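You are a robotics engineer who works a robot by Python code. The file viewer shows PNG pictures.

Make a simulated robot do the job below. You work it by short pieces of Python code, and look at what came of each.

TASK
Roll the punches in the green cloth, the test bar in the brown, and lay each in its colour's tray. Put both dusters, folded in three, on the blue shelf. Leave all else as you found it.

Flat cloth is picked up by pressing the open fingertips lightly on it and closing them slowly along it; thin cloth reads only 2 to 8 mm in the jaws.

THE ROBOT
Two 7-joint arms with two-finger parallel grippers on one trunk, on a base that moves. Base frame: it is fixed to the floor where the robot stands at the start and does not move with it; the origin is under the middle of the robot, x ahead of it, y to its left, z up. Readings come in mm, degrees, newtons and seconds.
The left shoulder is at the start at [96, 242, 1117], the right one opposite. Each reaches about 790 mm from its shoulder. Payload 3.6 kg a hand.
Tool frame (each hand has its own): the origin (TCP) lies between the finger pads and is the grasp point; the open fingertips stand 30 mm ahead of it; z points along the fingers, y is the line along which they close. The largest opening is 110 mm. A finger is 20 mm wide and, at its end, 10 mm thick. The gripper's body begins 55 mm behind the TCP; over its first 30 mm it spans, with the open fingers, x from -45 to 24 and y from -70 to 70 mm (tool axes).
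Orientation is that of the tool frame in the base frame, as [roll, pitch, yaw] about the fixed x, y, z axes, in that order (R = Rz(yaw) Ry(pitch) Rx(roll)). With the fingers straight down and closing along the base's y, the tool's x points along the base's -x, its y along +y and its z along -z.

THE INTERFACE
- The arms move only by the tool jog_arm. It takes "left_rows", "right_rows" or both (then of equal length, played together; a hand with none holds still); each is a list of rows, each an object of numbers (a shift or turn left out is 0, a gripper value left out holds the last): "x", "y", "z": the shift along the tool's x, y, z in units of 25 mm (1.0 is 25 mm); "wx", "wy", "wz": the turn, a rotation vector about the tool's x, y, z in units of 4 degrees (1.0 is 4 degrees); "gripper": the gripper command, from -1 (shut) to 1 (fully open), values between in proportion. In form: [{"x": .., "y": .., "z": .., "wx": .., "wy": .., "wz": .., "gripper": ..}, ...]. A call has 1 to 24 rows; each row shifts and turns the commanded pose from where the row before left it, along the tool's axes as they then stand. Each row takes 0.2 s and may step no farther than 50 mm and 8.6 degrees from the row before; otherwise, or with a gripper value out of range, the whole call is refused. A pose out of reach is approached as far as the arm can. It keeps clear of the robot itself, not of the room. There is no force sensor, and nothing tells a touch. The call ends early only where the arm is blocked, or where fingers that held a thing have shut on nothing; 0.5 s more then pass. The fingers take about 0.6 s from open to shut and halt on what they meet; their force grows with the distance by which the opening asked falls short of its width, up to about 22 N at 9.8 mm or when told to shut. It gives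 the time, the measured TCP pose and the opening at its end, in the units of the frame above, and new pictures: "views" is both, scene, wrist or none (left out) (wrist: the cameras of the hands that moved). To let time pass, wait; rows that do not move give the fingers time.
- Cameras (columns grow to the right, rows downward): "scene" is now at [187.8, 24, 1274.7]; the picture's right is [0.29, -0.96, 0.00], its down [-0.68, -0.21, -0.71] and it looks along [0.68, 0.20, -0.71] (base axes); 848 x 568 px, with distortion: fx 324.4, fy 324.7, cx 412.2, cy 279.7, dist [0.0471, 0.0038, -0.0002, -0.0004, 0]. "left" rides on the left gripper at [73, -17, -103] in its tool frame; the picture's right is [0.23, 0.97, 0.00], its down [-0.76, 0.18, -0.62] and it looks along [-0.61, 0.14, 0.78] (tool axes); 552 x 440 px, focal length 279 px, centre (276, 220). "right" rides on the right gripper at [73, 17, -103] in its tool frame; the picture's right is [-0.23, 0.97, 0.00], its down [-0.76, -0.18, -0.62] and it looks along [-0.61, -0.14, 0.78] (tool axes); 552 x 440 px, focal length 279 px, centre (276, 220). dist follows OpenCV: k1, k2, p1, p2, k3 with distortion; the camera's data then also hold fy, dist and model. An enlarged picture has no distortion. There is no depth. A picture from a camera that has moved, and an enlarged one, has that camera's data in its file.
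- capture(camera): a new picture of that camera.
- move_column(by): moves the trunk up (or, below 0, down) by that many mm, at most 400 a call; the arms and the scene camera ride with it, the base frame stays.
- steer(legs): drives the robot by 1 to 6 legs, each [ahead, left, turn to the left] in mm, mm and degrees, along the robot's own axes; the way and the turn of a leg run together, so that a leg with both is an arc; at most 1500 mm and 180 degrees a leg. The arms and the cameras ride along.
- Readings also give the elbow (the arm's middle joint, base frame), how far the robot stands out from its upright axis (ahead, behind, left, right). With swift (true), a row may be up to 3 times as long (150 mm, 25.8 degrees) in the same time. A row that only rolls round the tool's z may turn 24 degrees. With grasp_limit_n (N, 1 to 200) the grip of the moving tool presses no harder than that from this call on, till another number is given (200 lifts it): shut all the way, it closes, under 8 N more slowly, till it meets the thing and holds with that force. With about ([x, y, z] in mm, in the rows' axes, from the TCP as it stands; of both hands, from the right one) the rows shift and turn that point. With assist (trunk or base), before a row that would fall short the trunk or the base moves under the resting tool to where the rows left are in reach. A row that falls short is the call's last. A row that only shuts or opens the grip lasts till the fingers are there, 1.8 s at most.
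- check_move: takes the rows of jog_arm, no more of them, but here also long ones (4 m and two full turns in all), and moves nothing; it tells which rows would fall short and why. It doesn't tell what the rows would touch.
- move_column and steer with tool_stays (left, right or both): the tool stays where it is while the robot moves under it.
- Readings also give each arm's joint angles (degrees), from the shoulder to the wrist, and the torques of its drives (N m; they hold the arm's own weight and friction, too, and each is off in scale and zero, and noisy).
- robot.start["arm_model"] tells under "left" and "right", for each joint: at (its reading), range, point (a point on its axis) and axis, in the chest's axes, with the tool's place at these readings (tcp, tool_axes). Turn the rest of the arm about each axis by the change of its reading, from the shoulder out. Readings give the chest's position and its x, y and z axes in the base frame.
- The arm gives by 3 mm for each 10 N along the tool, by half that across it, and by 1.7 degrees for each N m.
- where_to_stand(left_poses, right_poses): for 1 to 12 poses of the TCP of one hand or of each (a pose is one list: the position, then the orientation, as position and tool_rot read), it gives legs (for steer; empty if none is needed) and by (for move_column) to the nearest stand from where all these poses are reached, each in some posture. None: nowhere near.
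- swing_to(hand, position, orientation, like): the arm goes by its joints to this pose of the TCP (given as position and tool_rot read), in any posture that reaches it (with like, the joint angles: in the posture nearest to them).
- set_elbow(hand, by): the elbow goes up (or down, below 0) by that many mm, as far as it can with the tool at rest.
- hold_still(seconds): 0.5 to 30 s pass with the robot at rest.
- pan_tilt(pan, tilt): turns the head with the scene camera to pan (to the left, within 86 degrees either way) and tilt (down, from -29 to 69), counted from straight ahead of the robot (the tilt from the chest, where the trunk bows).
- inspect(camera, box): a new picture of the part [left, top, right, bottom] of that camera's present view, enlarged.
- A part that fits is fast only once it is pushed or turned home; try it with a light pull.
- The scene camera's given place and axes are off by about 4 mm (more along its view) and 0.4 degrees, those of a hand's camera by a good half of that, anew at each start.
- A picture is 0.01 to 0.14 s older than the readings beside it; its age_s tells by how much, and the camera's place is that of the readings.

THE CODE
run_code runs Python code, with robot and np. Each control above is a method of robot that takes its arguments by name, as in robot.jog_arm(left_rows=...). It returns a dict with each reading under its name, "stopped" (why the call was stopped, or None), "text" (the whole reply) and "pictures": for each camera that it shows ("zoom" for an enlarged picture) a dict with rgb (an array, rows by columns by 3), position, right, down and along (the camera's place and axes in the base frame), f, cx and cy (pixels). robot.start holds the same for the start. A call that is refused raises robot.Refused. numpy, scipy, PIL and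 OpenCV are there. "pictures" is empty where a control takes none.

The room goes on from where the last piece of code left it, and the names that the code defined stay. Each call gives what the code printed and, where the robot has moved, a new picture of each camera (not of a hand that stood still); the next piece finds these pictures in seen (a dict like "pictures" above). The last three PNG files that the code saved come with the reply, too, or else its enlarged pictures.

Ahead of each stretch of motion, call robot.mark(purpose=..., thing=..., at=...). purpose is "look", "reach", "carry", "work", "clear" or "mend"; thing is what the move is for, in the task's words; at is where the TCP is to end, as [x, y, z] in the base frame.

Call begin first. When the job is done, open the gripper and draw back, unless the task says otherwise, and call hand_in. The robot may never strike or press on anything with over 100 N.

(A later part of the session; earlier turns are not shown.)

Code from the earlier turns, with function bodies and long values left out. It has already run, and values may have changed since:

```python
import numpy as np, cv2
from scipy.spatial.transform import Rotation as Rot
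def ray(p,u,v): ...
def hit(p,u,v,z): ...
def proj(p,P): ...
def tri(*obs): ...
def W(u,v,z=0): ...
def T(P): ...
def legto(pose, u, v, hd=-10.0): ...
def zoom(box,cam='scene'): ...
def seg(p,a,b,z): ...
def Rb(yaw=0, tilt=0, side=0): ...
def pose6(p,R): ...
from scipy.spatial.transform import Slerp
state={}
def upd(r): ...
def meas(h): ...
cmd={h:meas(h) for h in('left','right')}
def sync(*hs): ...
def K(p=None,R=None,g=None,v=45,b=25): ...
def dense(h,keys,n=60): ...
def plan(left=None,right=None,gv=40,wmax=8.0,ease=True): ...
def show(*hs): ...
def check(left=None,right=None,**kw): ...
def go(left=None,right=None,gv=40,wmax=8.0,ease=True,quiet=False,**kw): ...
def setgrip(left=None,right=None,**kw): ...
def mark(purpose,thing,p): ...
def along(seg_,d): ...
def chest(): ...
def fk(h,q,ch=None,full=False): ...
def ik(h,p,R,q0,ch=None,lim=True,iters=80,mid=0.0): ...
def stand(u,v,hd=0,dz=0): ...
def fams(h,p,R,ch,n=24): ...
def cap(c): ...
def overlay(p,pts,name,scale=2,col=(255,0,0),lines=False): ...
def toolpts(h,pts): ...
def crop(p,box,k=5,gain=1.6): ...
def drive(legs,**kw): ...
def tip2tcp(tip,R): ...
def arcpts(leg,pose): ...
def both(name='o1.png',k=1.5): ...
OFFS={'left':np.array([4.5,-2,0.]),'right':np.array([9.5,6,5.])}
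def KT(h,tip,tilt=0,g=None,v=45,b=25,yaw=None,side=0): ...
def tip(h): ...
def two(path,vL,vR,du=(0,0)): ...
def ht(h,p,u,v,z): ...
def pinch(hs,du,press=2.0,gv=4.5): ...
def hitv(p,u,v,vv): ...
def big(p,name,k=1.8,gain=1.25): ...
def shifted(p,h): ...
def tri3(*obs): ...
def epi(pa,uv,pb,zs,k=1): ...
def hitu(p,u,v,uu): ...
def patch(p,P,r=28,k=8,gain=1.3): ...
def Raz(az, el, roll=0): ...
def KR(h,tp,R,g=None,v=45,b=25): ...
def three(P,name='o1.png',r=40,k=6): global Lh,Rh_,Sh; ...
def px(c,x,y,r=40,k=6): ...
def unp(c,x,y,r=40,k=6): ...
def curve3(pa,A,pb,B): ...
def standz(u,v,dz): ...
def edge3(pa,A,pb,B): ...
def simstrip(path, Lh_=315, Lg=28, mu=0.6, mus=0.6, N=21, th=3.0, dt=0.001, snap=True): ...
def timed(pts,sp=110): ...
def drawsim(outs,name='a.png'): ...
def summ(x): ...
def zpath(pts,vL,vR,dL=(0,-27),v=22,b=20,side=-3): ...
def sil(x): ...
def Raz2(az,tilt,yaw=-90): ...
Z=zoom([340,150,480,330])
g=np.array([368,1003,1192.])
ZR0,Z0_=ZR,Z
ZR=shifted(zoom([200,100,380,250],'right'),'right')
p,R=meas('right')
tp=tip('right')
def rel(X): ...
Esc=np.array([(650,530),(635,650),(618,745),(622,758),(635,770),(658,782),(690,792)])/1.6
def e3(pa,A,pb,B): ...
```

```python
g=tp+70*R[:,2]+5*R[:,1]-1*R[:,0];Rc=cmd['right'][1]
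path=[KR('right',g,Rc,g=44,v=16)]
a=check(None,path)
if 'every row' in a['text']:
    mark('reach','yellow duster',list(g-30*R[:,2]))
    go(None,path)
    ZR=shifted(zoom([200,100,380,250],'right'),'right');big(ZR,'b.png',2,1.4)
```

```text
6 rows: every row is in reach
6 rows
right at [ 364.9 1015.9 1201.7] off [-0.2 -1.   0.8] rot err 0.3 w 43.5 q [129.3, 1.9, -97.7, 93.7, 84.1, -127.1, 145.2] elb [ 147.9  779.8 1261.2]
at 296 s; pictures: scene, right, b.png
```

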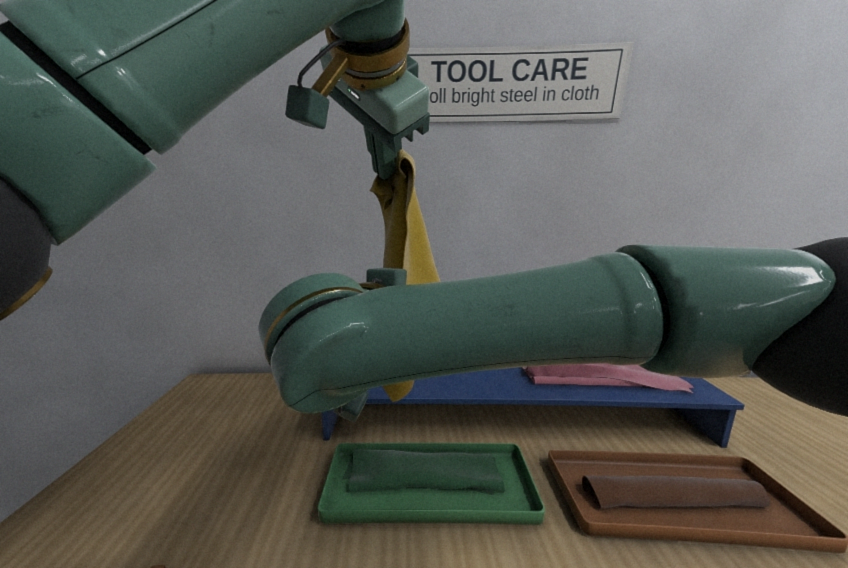

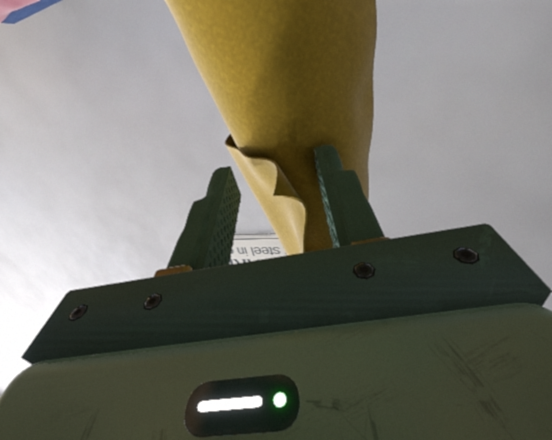

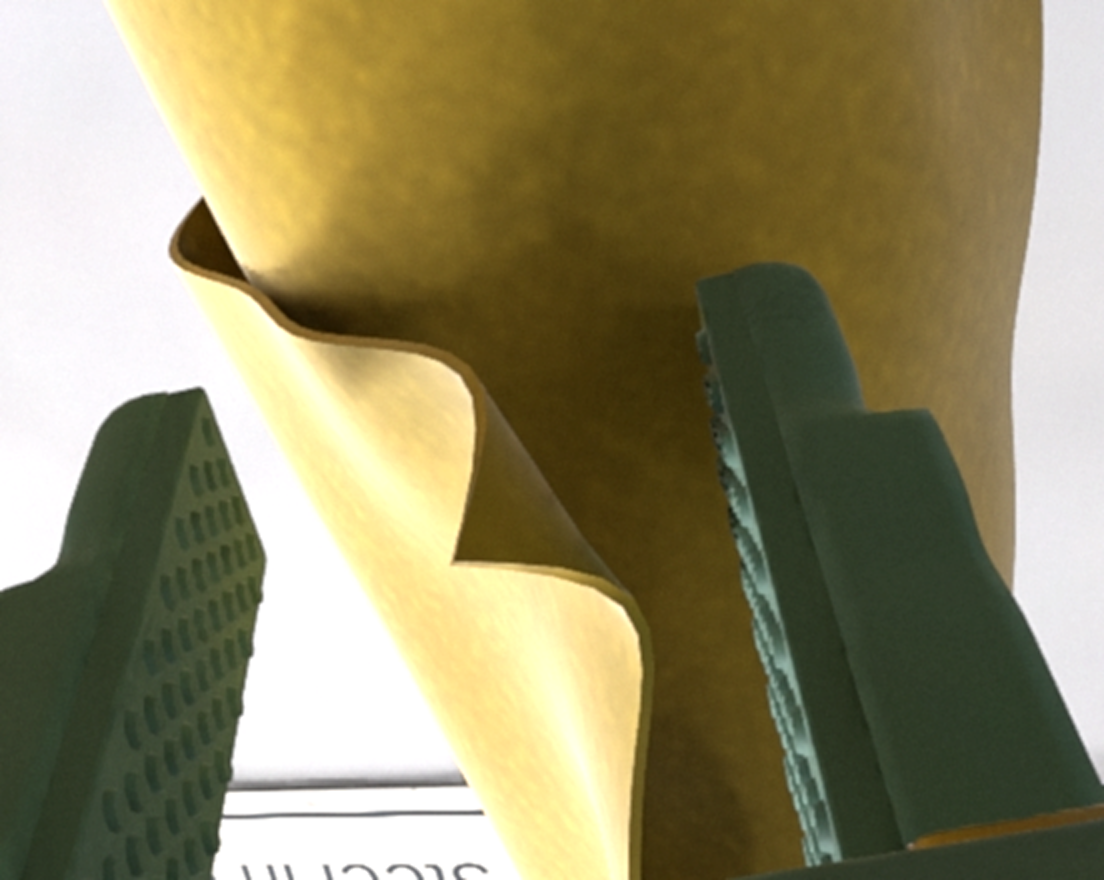

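```python
c=cmd['right'][0]
go(None,[K(c+2*R[:,1],None,0,v=10)],gv=12,ease=False)
Lp=[KT('left',[415,1100,1320],60,yaw=-55,v=35,b=50),KT('left',[385,1075,1230],68,yaw=-35,v=35,b=40),KT('left',[370,1040,1165],72,yaw=-15,v=30)]
Rp=[KT('right',[405,915,1290],72,yaw=45,v=35,b=50),KT('right',[425,930,1360],60,yaw=65,v=35,b=40),KT('right',[430,970,1368],56,yaw=70,v=30)]
a=check(Lp,Rp)
```

```text
4 rows
right at [ 365.7 1018.2 1201.5] off [ 0.1 -0.7  0.6] rot err 0.1 w 2.3 q [129.1, 1.7, -97.6, 93.3, 83.6, -126.7, 144.7] elb [ 148.7  780.8 1259.9]
13 rows: every row is in reach
at 303 s; pictures: scene, right
```

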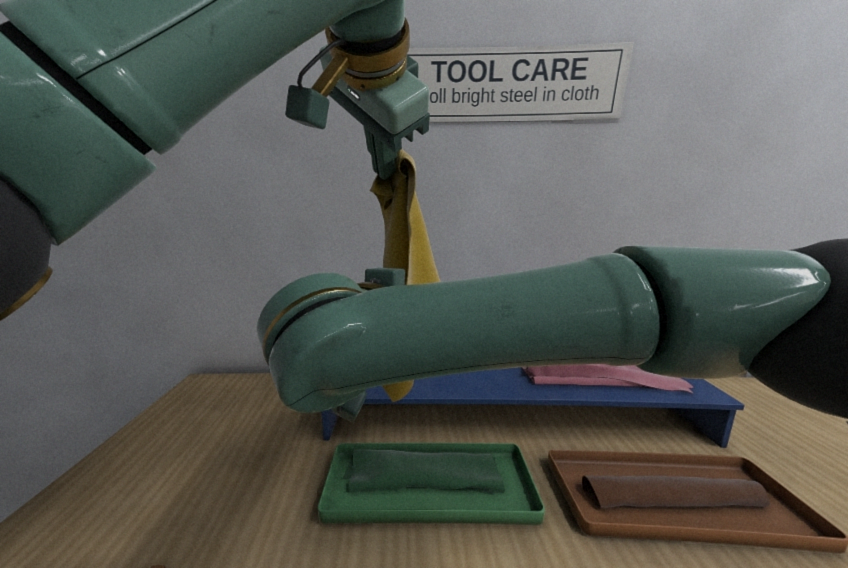

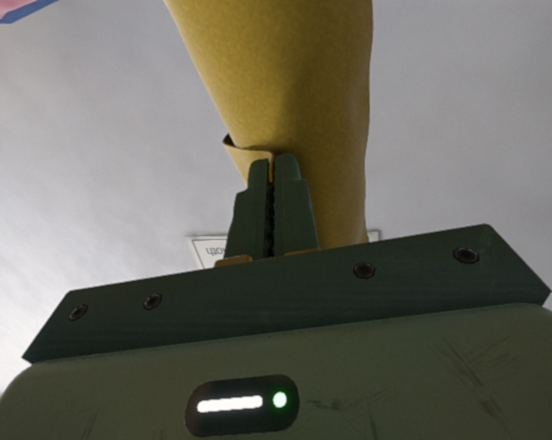

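```python
Lp=[KT('left',[415,1100,1320],60,yaw=-55,v=35,b=50),KT('left',[390,1075,1235],68,yaw=-35,v=35,b=40),KT('left',[380,1035,1185],72,yaw=-15,v=30)]
mark('work','yellow duster',[405,970,1385])
go(Lp,Rp)
Z=zoom([280,130,560,440]);big(Z,'a.png',1.7,1.7)
```

```text
13 rows
left at [ 355.8 1031.7 1194. ] off [-0.2 -1.3 -0.3] rot err 0.2 w 2.0 q [117.3, 18.7, -81.6, 109.1, 75.0, -116.6, 107.6] elb [ 159.8 1317.1 1207.1]
right at [ 413.7  975.4 1390. ] off [-0.9 -0.6  0.2] rot err 0.2 w 2.3 q [141.4, -1.9, -77.7, 42.5, 102.1, -104.4, 6.2] elb [ 103.7  799.4 1325. ]
at 306 s; pictures: scene, right, left, a.png
```

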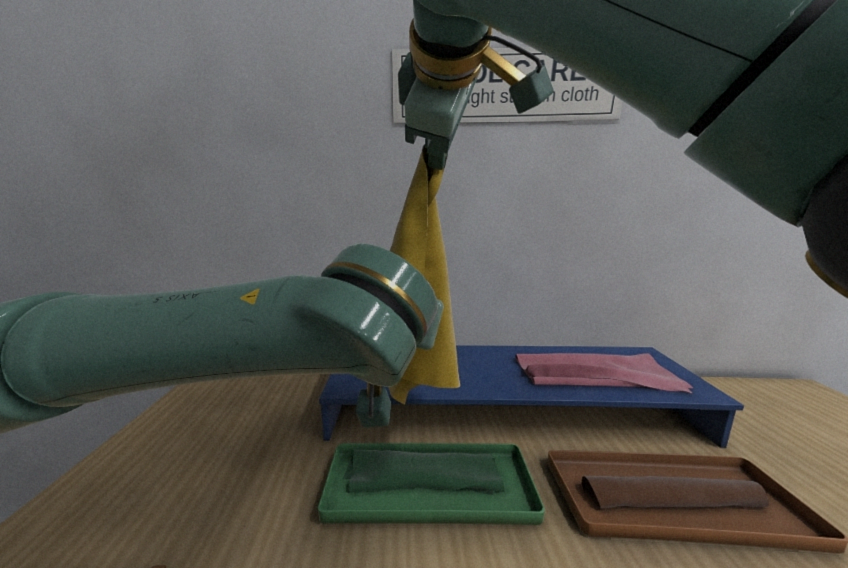

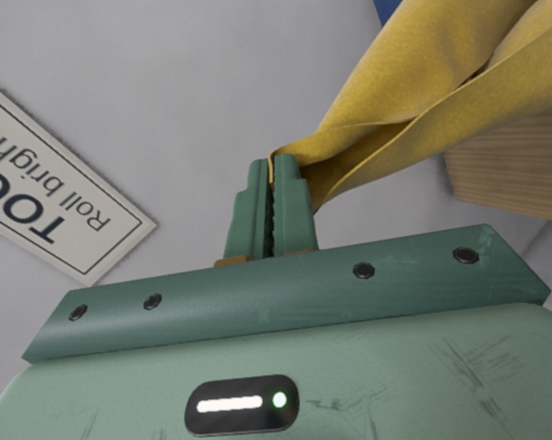

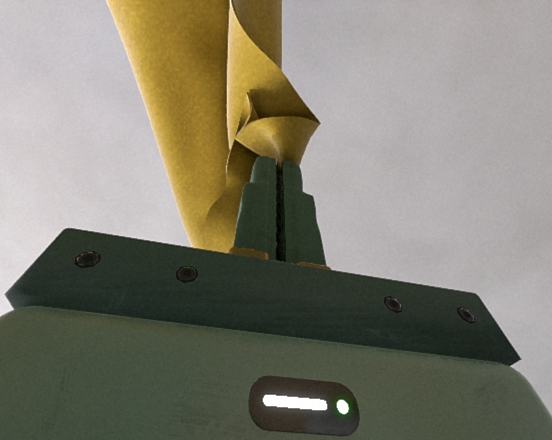

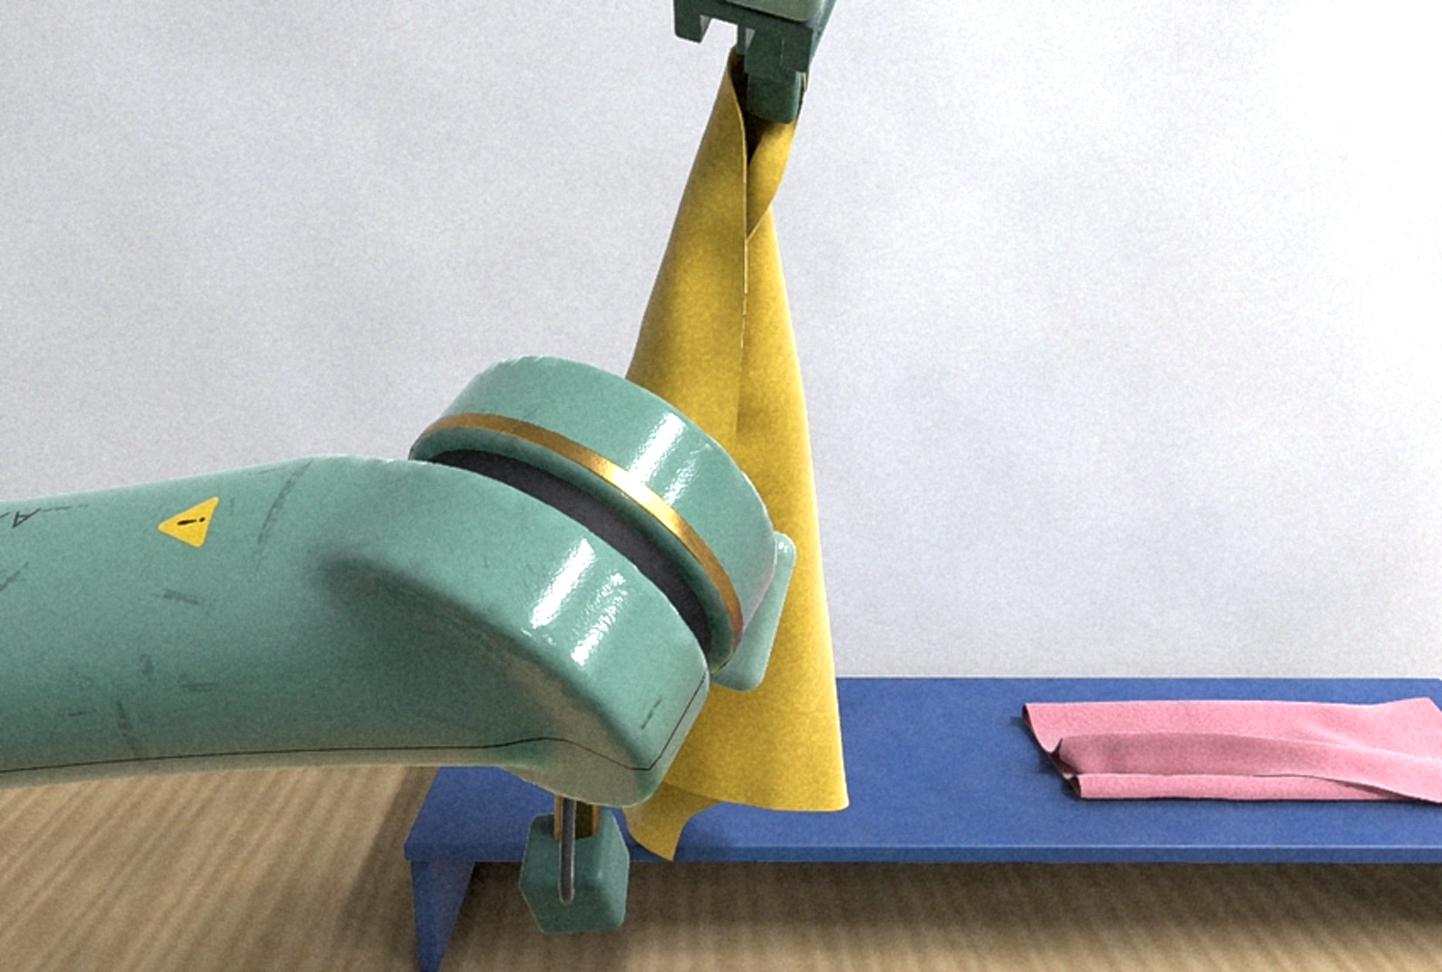

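```python
p,R=cmd['left']
Lp=[K(p-6*R[:,2],None,30,v=12,b=0),K(p-55*R[:,2]+[0,15,-15],None,56,v=28,b=15),KR('left',[315,1075,1115],Raz(-15,12),g=56,v=30)]
a=check(Lp,None,gv=25)
if 'every row' in a['text']:
    mark('clear','yellow duster',[290,1080,1121])
    go(Lp,None,gv=25)
```

```text
7 rows: every row is in reach
7 rows
left at [ 290.7 1080.4 1121.9] off [-0.5 -0.2  0.7] rot err 0.2 w 56.2 q [104.6, 38.6, -82.6, 137.8, 52.6, -103.1, 116.6] elb [ 130.  1416.3 1135.2]
at 310 s; pictures: scene, left
```

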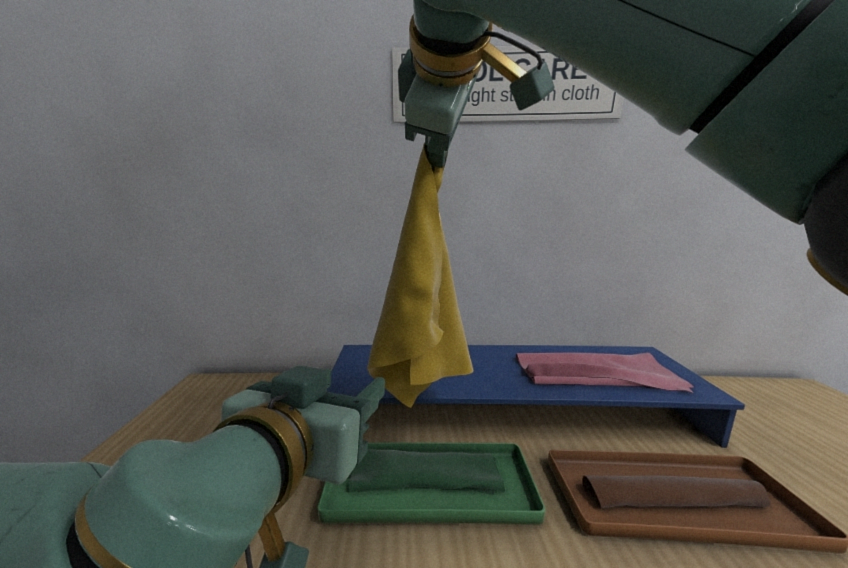

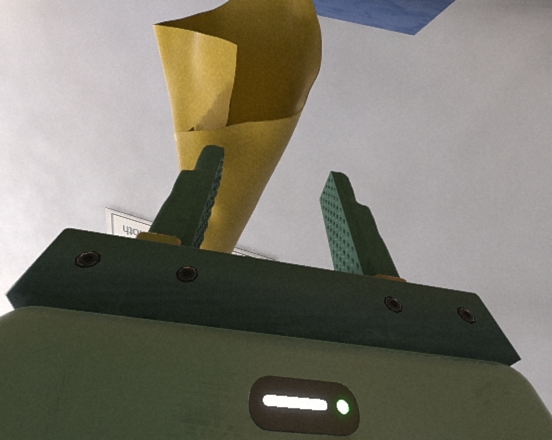

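```python
Z=zoom([340,250,500,420]);big(Z,'a.png',1.6,1.7)
ZL=shifted(zoom([130,0,350,190],'left'),'left');big(ZL,'b.png',2,1.3)
Rh_=shifted(cap('right'),'right');big(Rh_,'c.png',2,1.3)
```

```text
at 315 s; pictures: a.png, b.png, c.png
```

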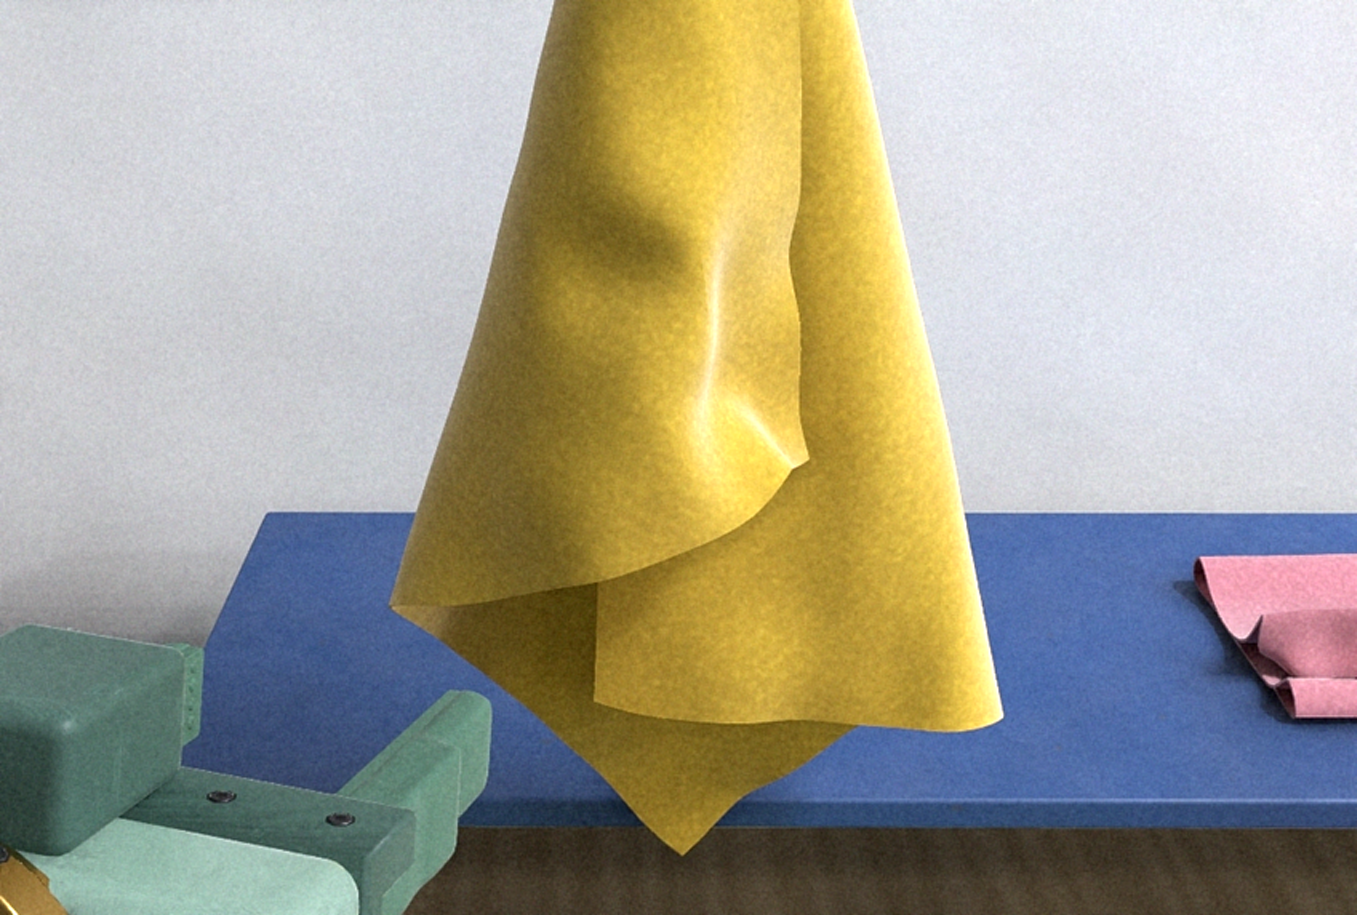

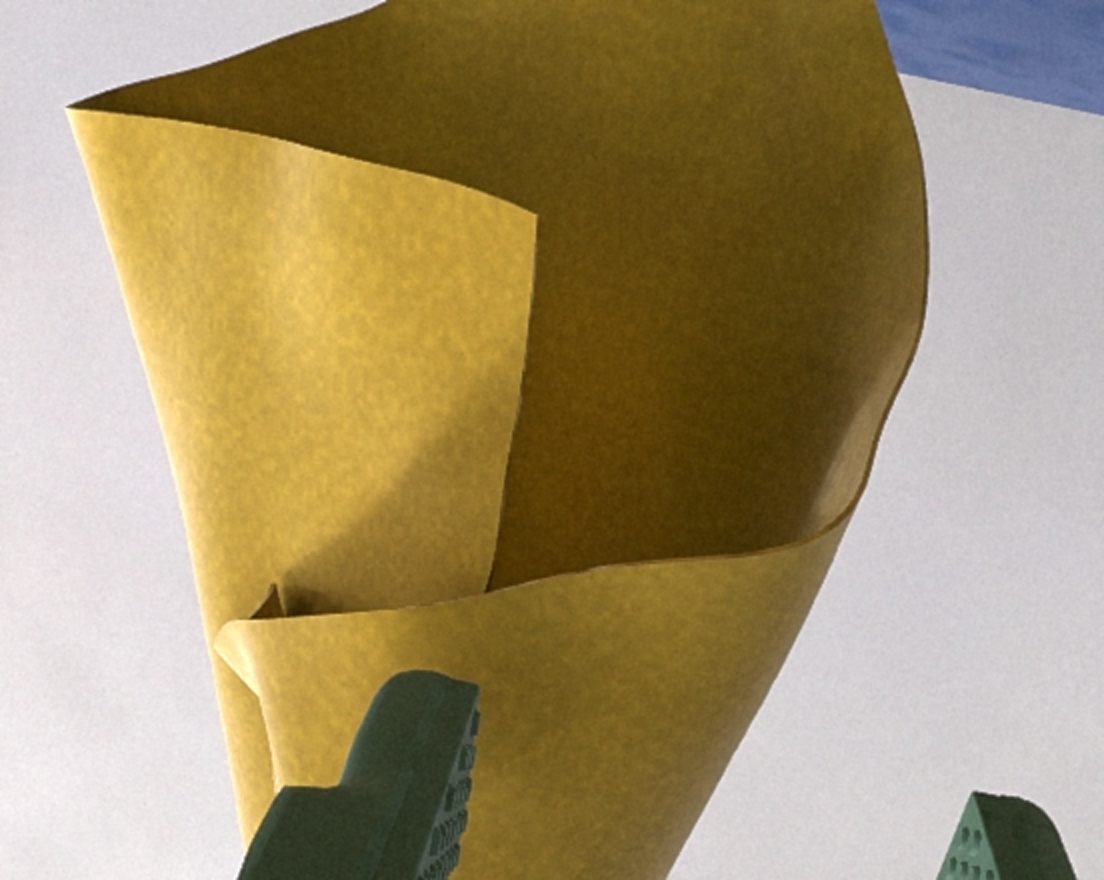

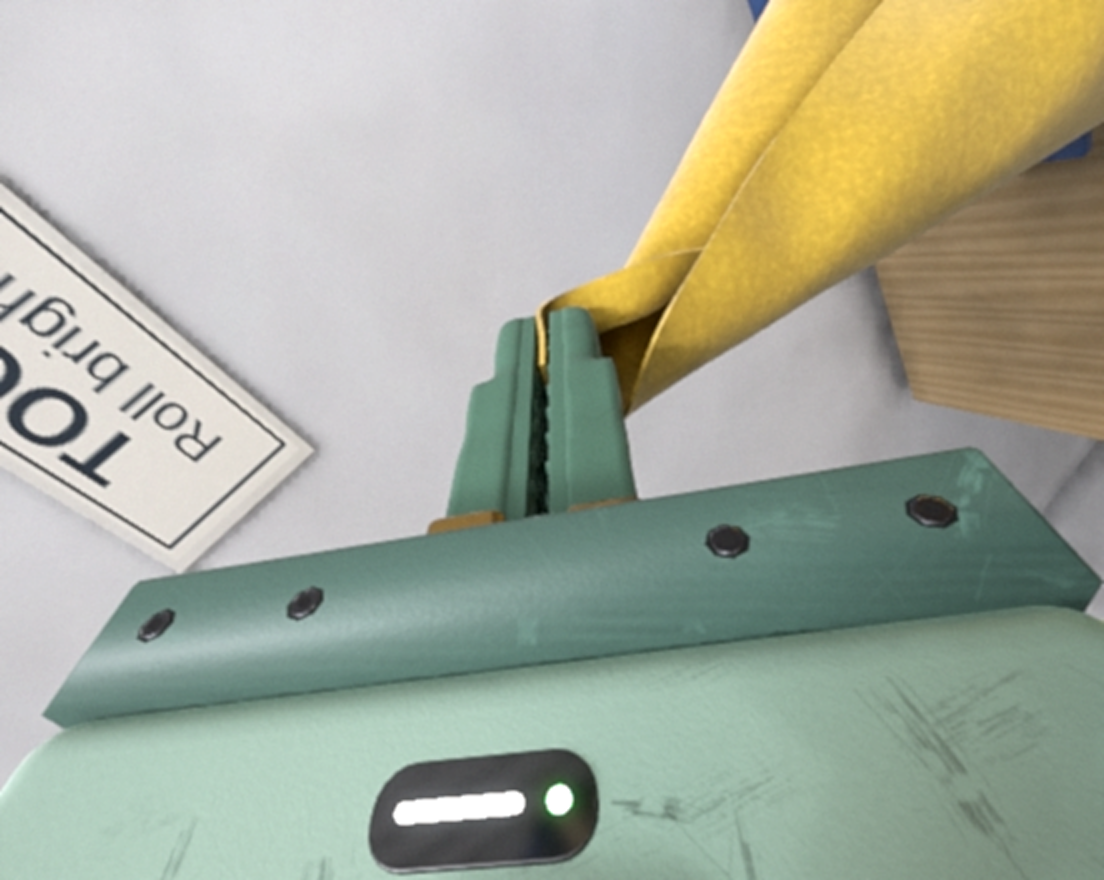

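```python
k=1.6
print('A tip',tri3((Z,808/k,460/k),(ZL,275/2,585/2)),'knee',tri3((Z,792/k,468/k),(ZL,232/2,622/2)))
print('Bc',tri3((Z,595/k,702/k),(ZL,537/2,215/2)),'right fold',tri3((Z,1002/k,716/k),(ZL,66/2,107/2)))
print('outer bottom edge');edge3(Z,np.array([(770,495),(745,522),(700,547),(640,570),(560,588),(480,600),(400,606)])/k,ZL,np.array([(232,622),(330,614),(450,597),(600,568),(750,553),(830,530),(860,490),(880,430),(920,330),(926,200),(900,80)])/2)
print('inner bottom edge');edge3(Z,np.array([(650,714),(730,723),(800,720),(900,727)])/k,ZL,np.array([(537,215),(460,183),(360,160),(270,137),(170,120),(66,107)])/2)
print(tip('right'))
```

```text
A tip (array([ 414.3,  959.2, 1125.5]), array([2.8, 2.8])) knee (array([ 395. ,  963.6, 1130.8]), array([0.8, 0.8]))
Bc (array([ 400. , 1012.3, 1056.7]), array([2.8, 2.8])) right fold (array([ 417.6,  905.4, 1050.3]), array([7.7, 7.7]))
outer bottom edge
[481.2 309.4] [ 384.5  969.9 1128.1] [0.7 0.7]
[465.6 326.2] [ 374.1  976.4 1125.6] [0.2 0.2]
[437.5 341.9] [ 368.3  987.6 1121.6] [0.1 0.1]
[400.  356.2] [ 366.4 1002.3 1116.3] [0. 0.]
[350.  367.5] [ 372.1 1022.2 1108.4] [0. 0.]
[300. 375.] [ 381.1 1043.1 1100. ] [0. 0.]
[250.  378.8] [ 422.  1069.8 1075.4] [0. 0.]
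inner bottom edge
[406.2 446.2] [ 402.3  999.5 1053.6] [0. 0.]
[456.2 451.9] [ 398.   977.8 1053.6] [0. 0.]
[500. 450.] [ 399.4  958.6 1053.7] [0. 0.]
[562.5 454.4] [ 391.4  932.7 1056.7] [0. 0.]
[ 429.1  969.4 1368.4]
at 315 s; pictures: none, as the robot has not moved
```

```python
Rp=[KT('right',[440,975,1368],62,yaw=-8,v=30)]
a=check(None,Rp)
if 'every row' in a['text']:
    mark('work','yellow duster',[423,980,1387])
    go(None,Rp,wmax=7)
```

```text
11 rows: every row is in reach
13 rows
right at [ 422.1  980.6 1387.9] off [-0.9 -0.4  0.8] rot err 0.1 w 2.3 q [142.2, 1.0, -84.4, 49.7, 98.9, -95.8, 86.5] elb [ 104.4  784.3 1326.2]
at 319 s; pictures: scene, right
```

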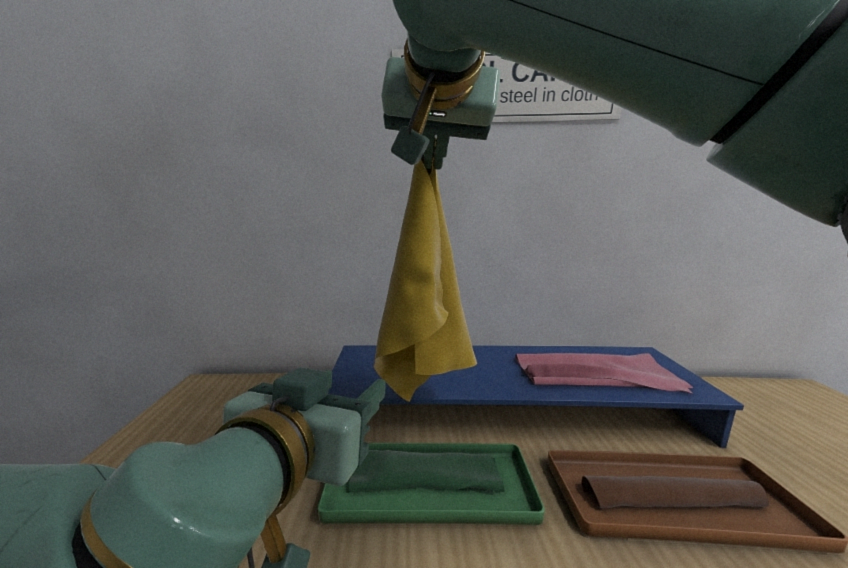

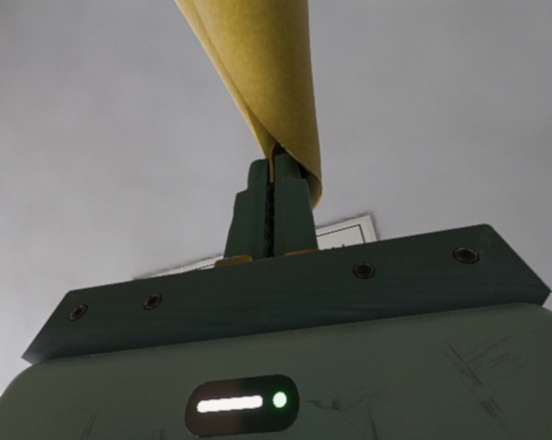

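```python
Z=zoom([340,230,500,410]);big(Z,'a.png',1.6,1.7)
ZL=shifted(zoom([110,0,350,230],'left'),'left');big(ZL,'b.png',2,1.3)
Zt=zoom([370,120,500,260]);big(Zt,'c.png',1.4,1.7)
```

```text
at 324 s; pictures: a.png, b.png, c.png
```

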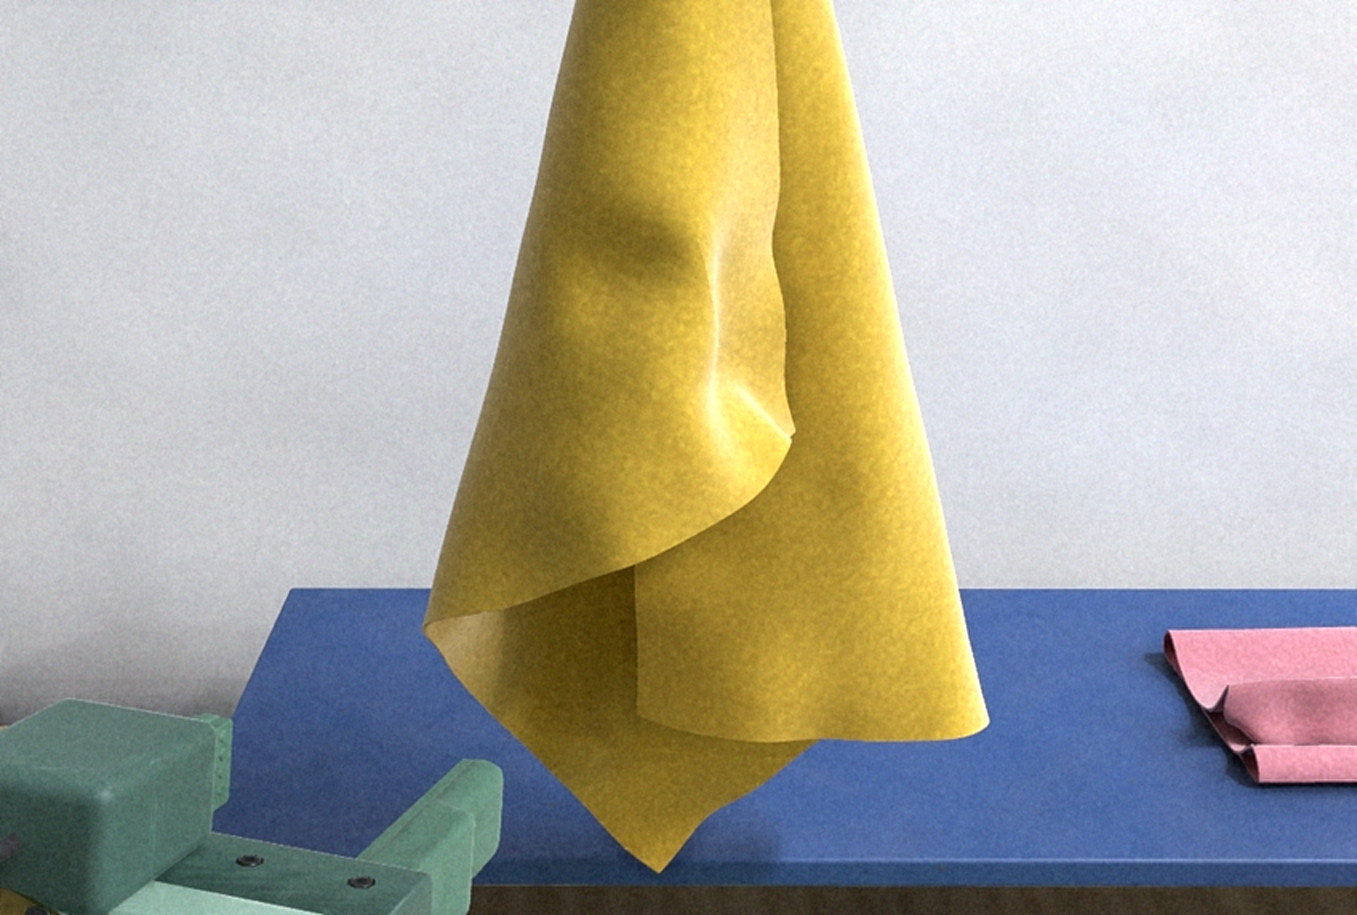

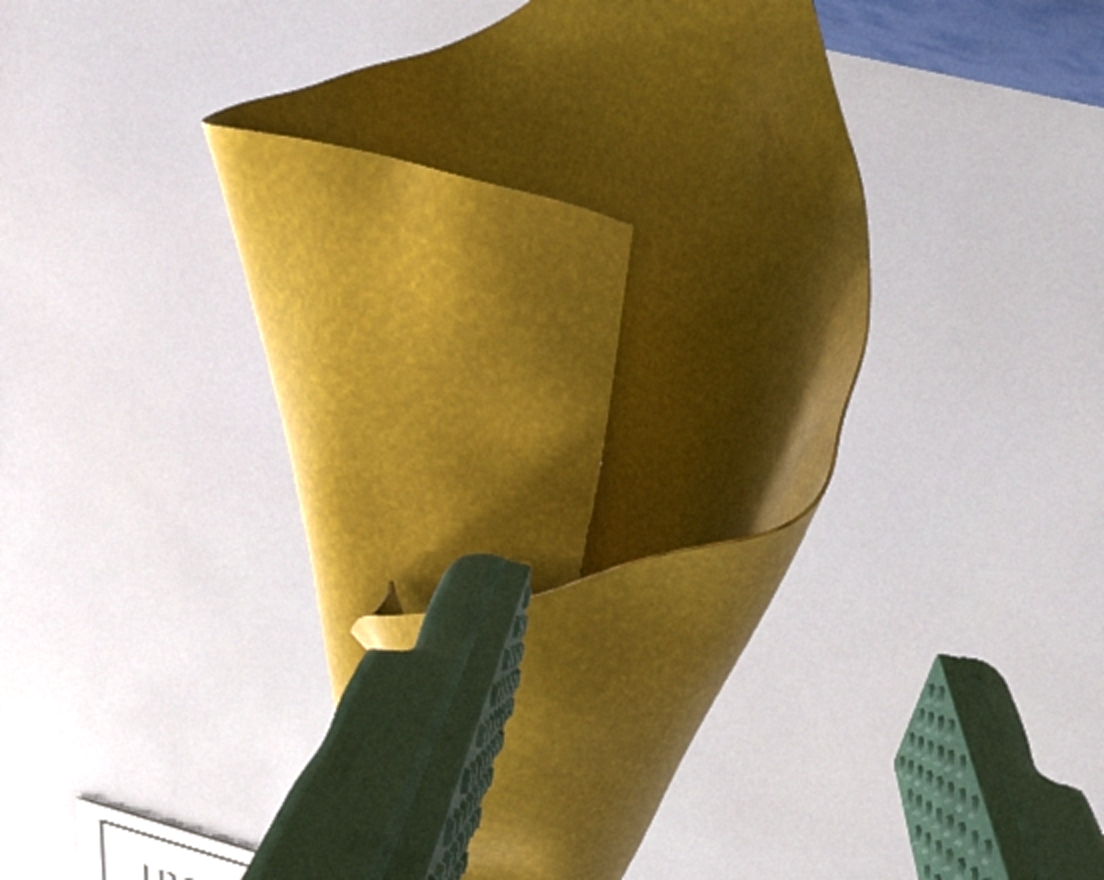

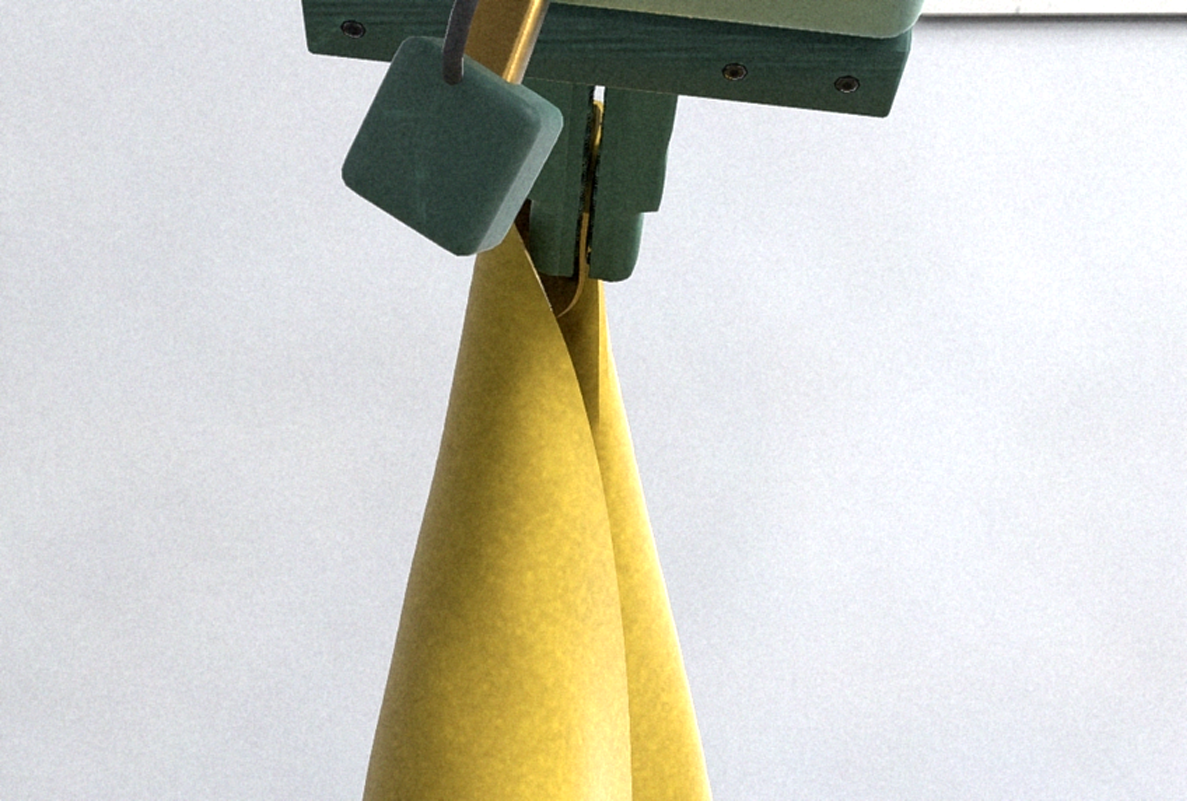

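```python
k=1.6
print('A tip',tri3((Z,794/k,432/k),(ZL,392/2,582/2)),'knee',tri3((Z,790/k,442/k),(ZL,368/2,617/2)),'Bc',tri3((Z,638/k,716/k),(ZL,633/2,225/2)))
def iktrack(h,poses,q0,ch=None,n=8):
    q=np.array(q0,float);p0,R0=fk(h,q,ch or chest(),True)[:2]
    for tp_,R1 in poses:
        p1=tip2tcp(np.array(tp_,float)+OFFS[h],R1);sl=Slerp([0,1],Rot.from_matrix([R0,R1]));worst=0
        for s in np.linspace(0,1,n+1)[1:]:
            q,e,a,el=ik(h,p0+(p1-p0)*s,sl(s).as_matrix(),q,ch,mid=0.05,iters=40);worst=max(worst,e+3*a)
        print(tp_,np.round(q),'err %.1f worst %.1f'%(e+3*a,worst),'elb',np.round(el));p0,R0=p1,R1
    return q
Rz=lambda a:Rot.from_euler('z',a,degrees=True).as_matrix()
poses=[([290,1130,1120],Rz(-20)@Rb(-90,120)),([290,1050,1140],Rb(-170,165)),([305,1040,1232],Rb(-180,185)),([330,1130,1270],Rb(-100,140)),([400,1130,1320],Rb(-20,100)),([650,1125,1285],Rb(-10,100)),([500,1125,1165],Rb(-10,85)),([645,1125,1060],Rb(-25,80)),([600,1125,1010],Rz(-35)@Rb(-70,68)),([556,1125,982],Rz(-58)@Rb(-90,62))]
q=iktrack('left',poses,state['left_joint angles'])
```

```text
A tip (array([ 431.4,  960.4, 1152.2]), array([3., 3.])) knee (array([ 412.7,  963.7, 1156.7]), array([3.5, 3.5])) Bc (array([ 436.8, 1006.9, 1056.7]), array([4.1, 4.1]))
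[290, 1130, 1120] [ 52.  49. -61. 137. -41. -63.  22.] err 0.0 worst 0.0 elb [  22. 1462.  958.]
[290, 1050, 1140] [ 56.  15. -66.  91. -93. -91. -30.] err 0.0 worst 0.0 elb [  92. 1298.  910.]
[305, 1040, 1232] [  74.    9.  -67.   73.  -94. -102.  -24.] err 0.0 worst 0.0 elb [ 150. 1264.  987.]
[330, 1130, 1270] [ 61.  24. -47. 121. -48. -63.  -7.] err 0.0 worst 0.0 elb [ 102. 1353.  944.]
[400, 1130, 1320] [  80.    8.  -29.  114.   22. -100.   40.] err 0.0 worst 0.0 elb [ 167. 1272. 1031.]
[650, 1125, 1285] [105.  -1. -49.  29.  -6. -30.  59.] err 0.0 worst 0.0 elb [ 178. 1214. 1158.]
[500, 1125, 1165] [ 76.  16. -42.  98.  22. -85.  60.] err 0.0 worst 0.0 elb [ 153. 1312. 1010.]
[645, 1125, 1060] [ 88.   6. -56.  44.  10. -43.  43.] err 0.0 worst 0.0 elb [ 175. 1250. 1061.]
[600, 1125, 1010] [ 84.  18. -50.  49.  87. -43. -82.] err 0.0 worst 0.0 elb [ 163. 1319. 1047.]
[556, 1125, 982] [  83.    8.  -13.   32.   92.  -82. -129.] err 0.0 worst 0.0 elb [ 171. 1281. 1049.]
at 324 s; pictures: none, as the robot has not moved
```

```python
mark('reach','yellow duster',[290,1035,1225])
r=upd(robot.move_column(by=110));sync();print(r['stopped'],tip('left'),tip('right'),chest()[0]);show('left','right')
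Rup=Rb(-179,182)
Lp=[KR('left',[285,1110,1235],Rz(-18)@Rb(-80,122),g=40,v=35,b=30),KR('left',[285,1060,1245],Rb(-150,165),g=32,v=30,b=20),KR('left',[296,1034,1255],Rup,g=30,v=25)]
Rp=[KT('right',[425,985,1505],62,yaw=-8,v=20,b=30),KT('right',[372,1022,1526],62,yaw=-8,v=15,b=20),KT('right',[342,1042,1528],62,yaw=-8,v=12)]
a=check(Lp,Rp)
```

```text
None [ 315.6 1073.8 1224. ] [ 440.6  974.2 1477.4] [-186.  1002.6 1234.2]
left at [ 291.8 1079.4 1230.4] off [0. 0. 0.] rot err 0.0 w 56.2 q [64.7, 25.2, -47.8, 130.6, 44.4, -106.3, 83.6] elb [  90.7 1357.5 1096.9]
right at [ 423.5  980.1 1496.4] off [0. 0. 0.] rot err 0.0 w 2.3 q [124.8, -10.4, -47.2, 32.8, 64.3, -100.6, 72.0] elb [  89.   838.4 1395.1]
28 rows: every row is in reach
at 326 s; pictures: scene, right, left
```

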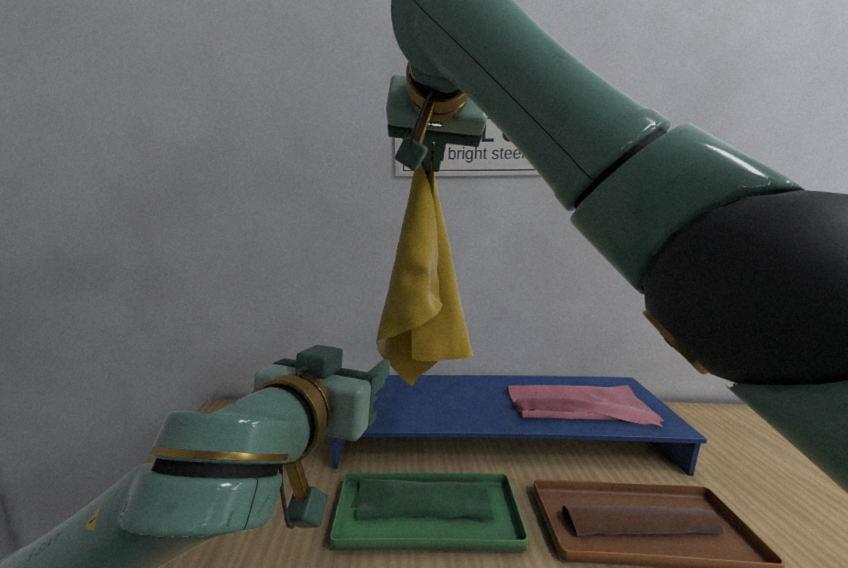

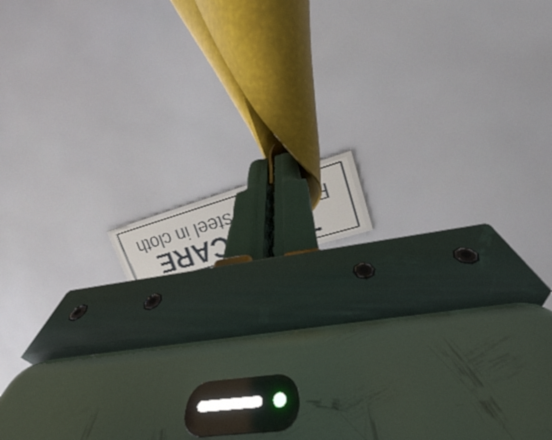

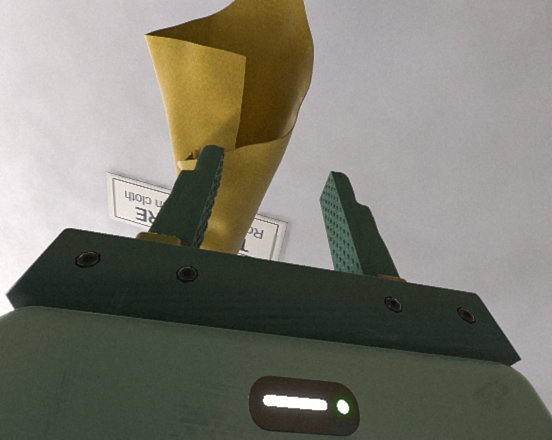

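```python
mark('reach','yellow duster',[298,1034,1225])
go(Lp,Rp)
```

```text
28 rows
left at [ 300.7 1032.9 1226.2] off [-0.8  0.9  1.2] rot err 0.6 w 30.2 q [77.5, 4.1, -97.7, 55.9, -48.4, -140.7, -0.1] elb [ 128.  1238.2 1129. ]
right at [ 323.8 1049.1 1548.9] off [-1.2  1.1  1.8] rot err 0.4 w 2.3 q [134.6, -19.6, -41.2, 31.6, 69.2, -116.7, 85.2] elb [  43.2  883.1 1428.9]
at 333 s; pictures: scene, right, left
```

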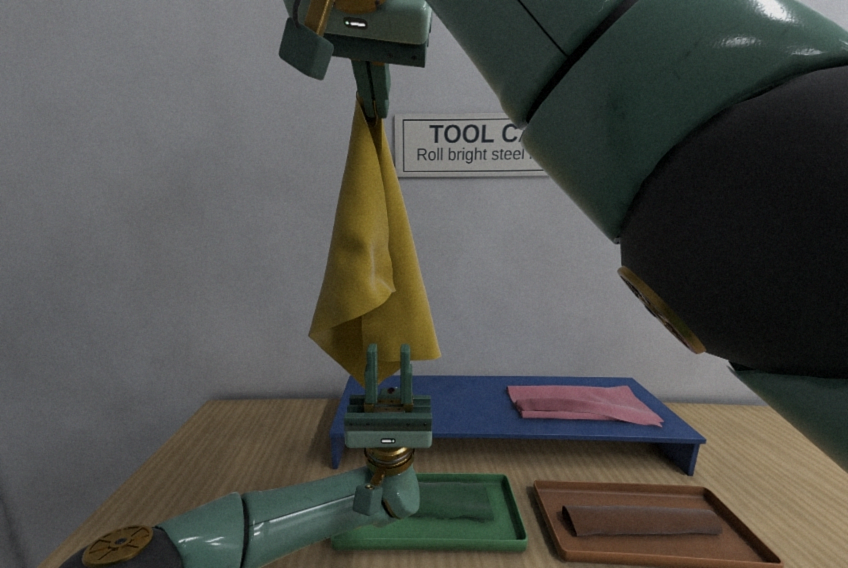

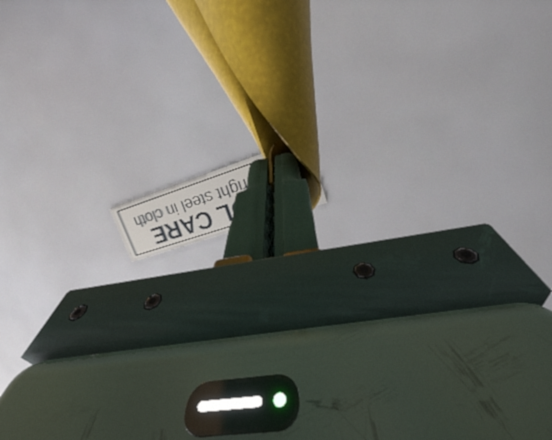

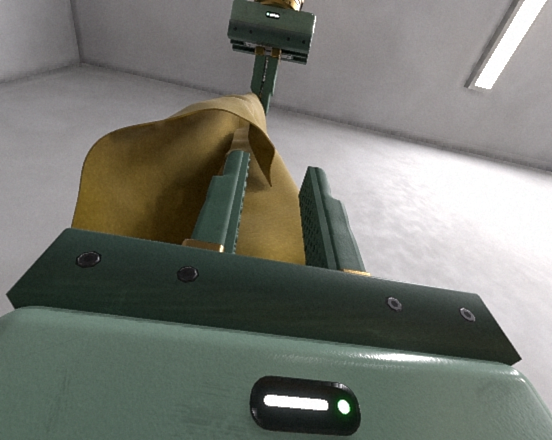

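```python
Z=zoom([335,240,445,370]);ZL=shifted(zoom([190,80,350,220],'left'),'left')
big(Z,'a.png',1.6,1.7);big(ZL,'b.png',2,1.3)
```

```text
at 336 s; pictures: a.png, b.png
```

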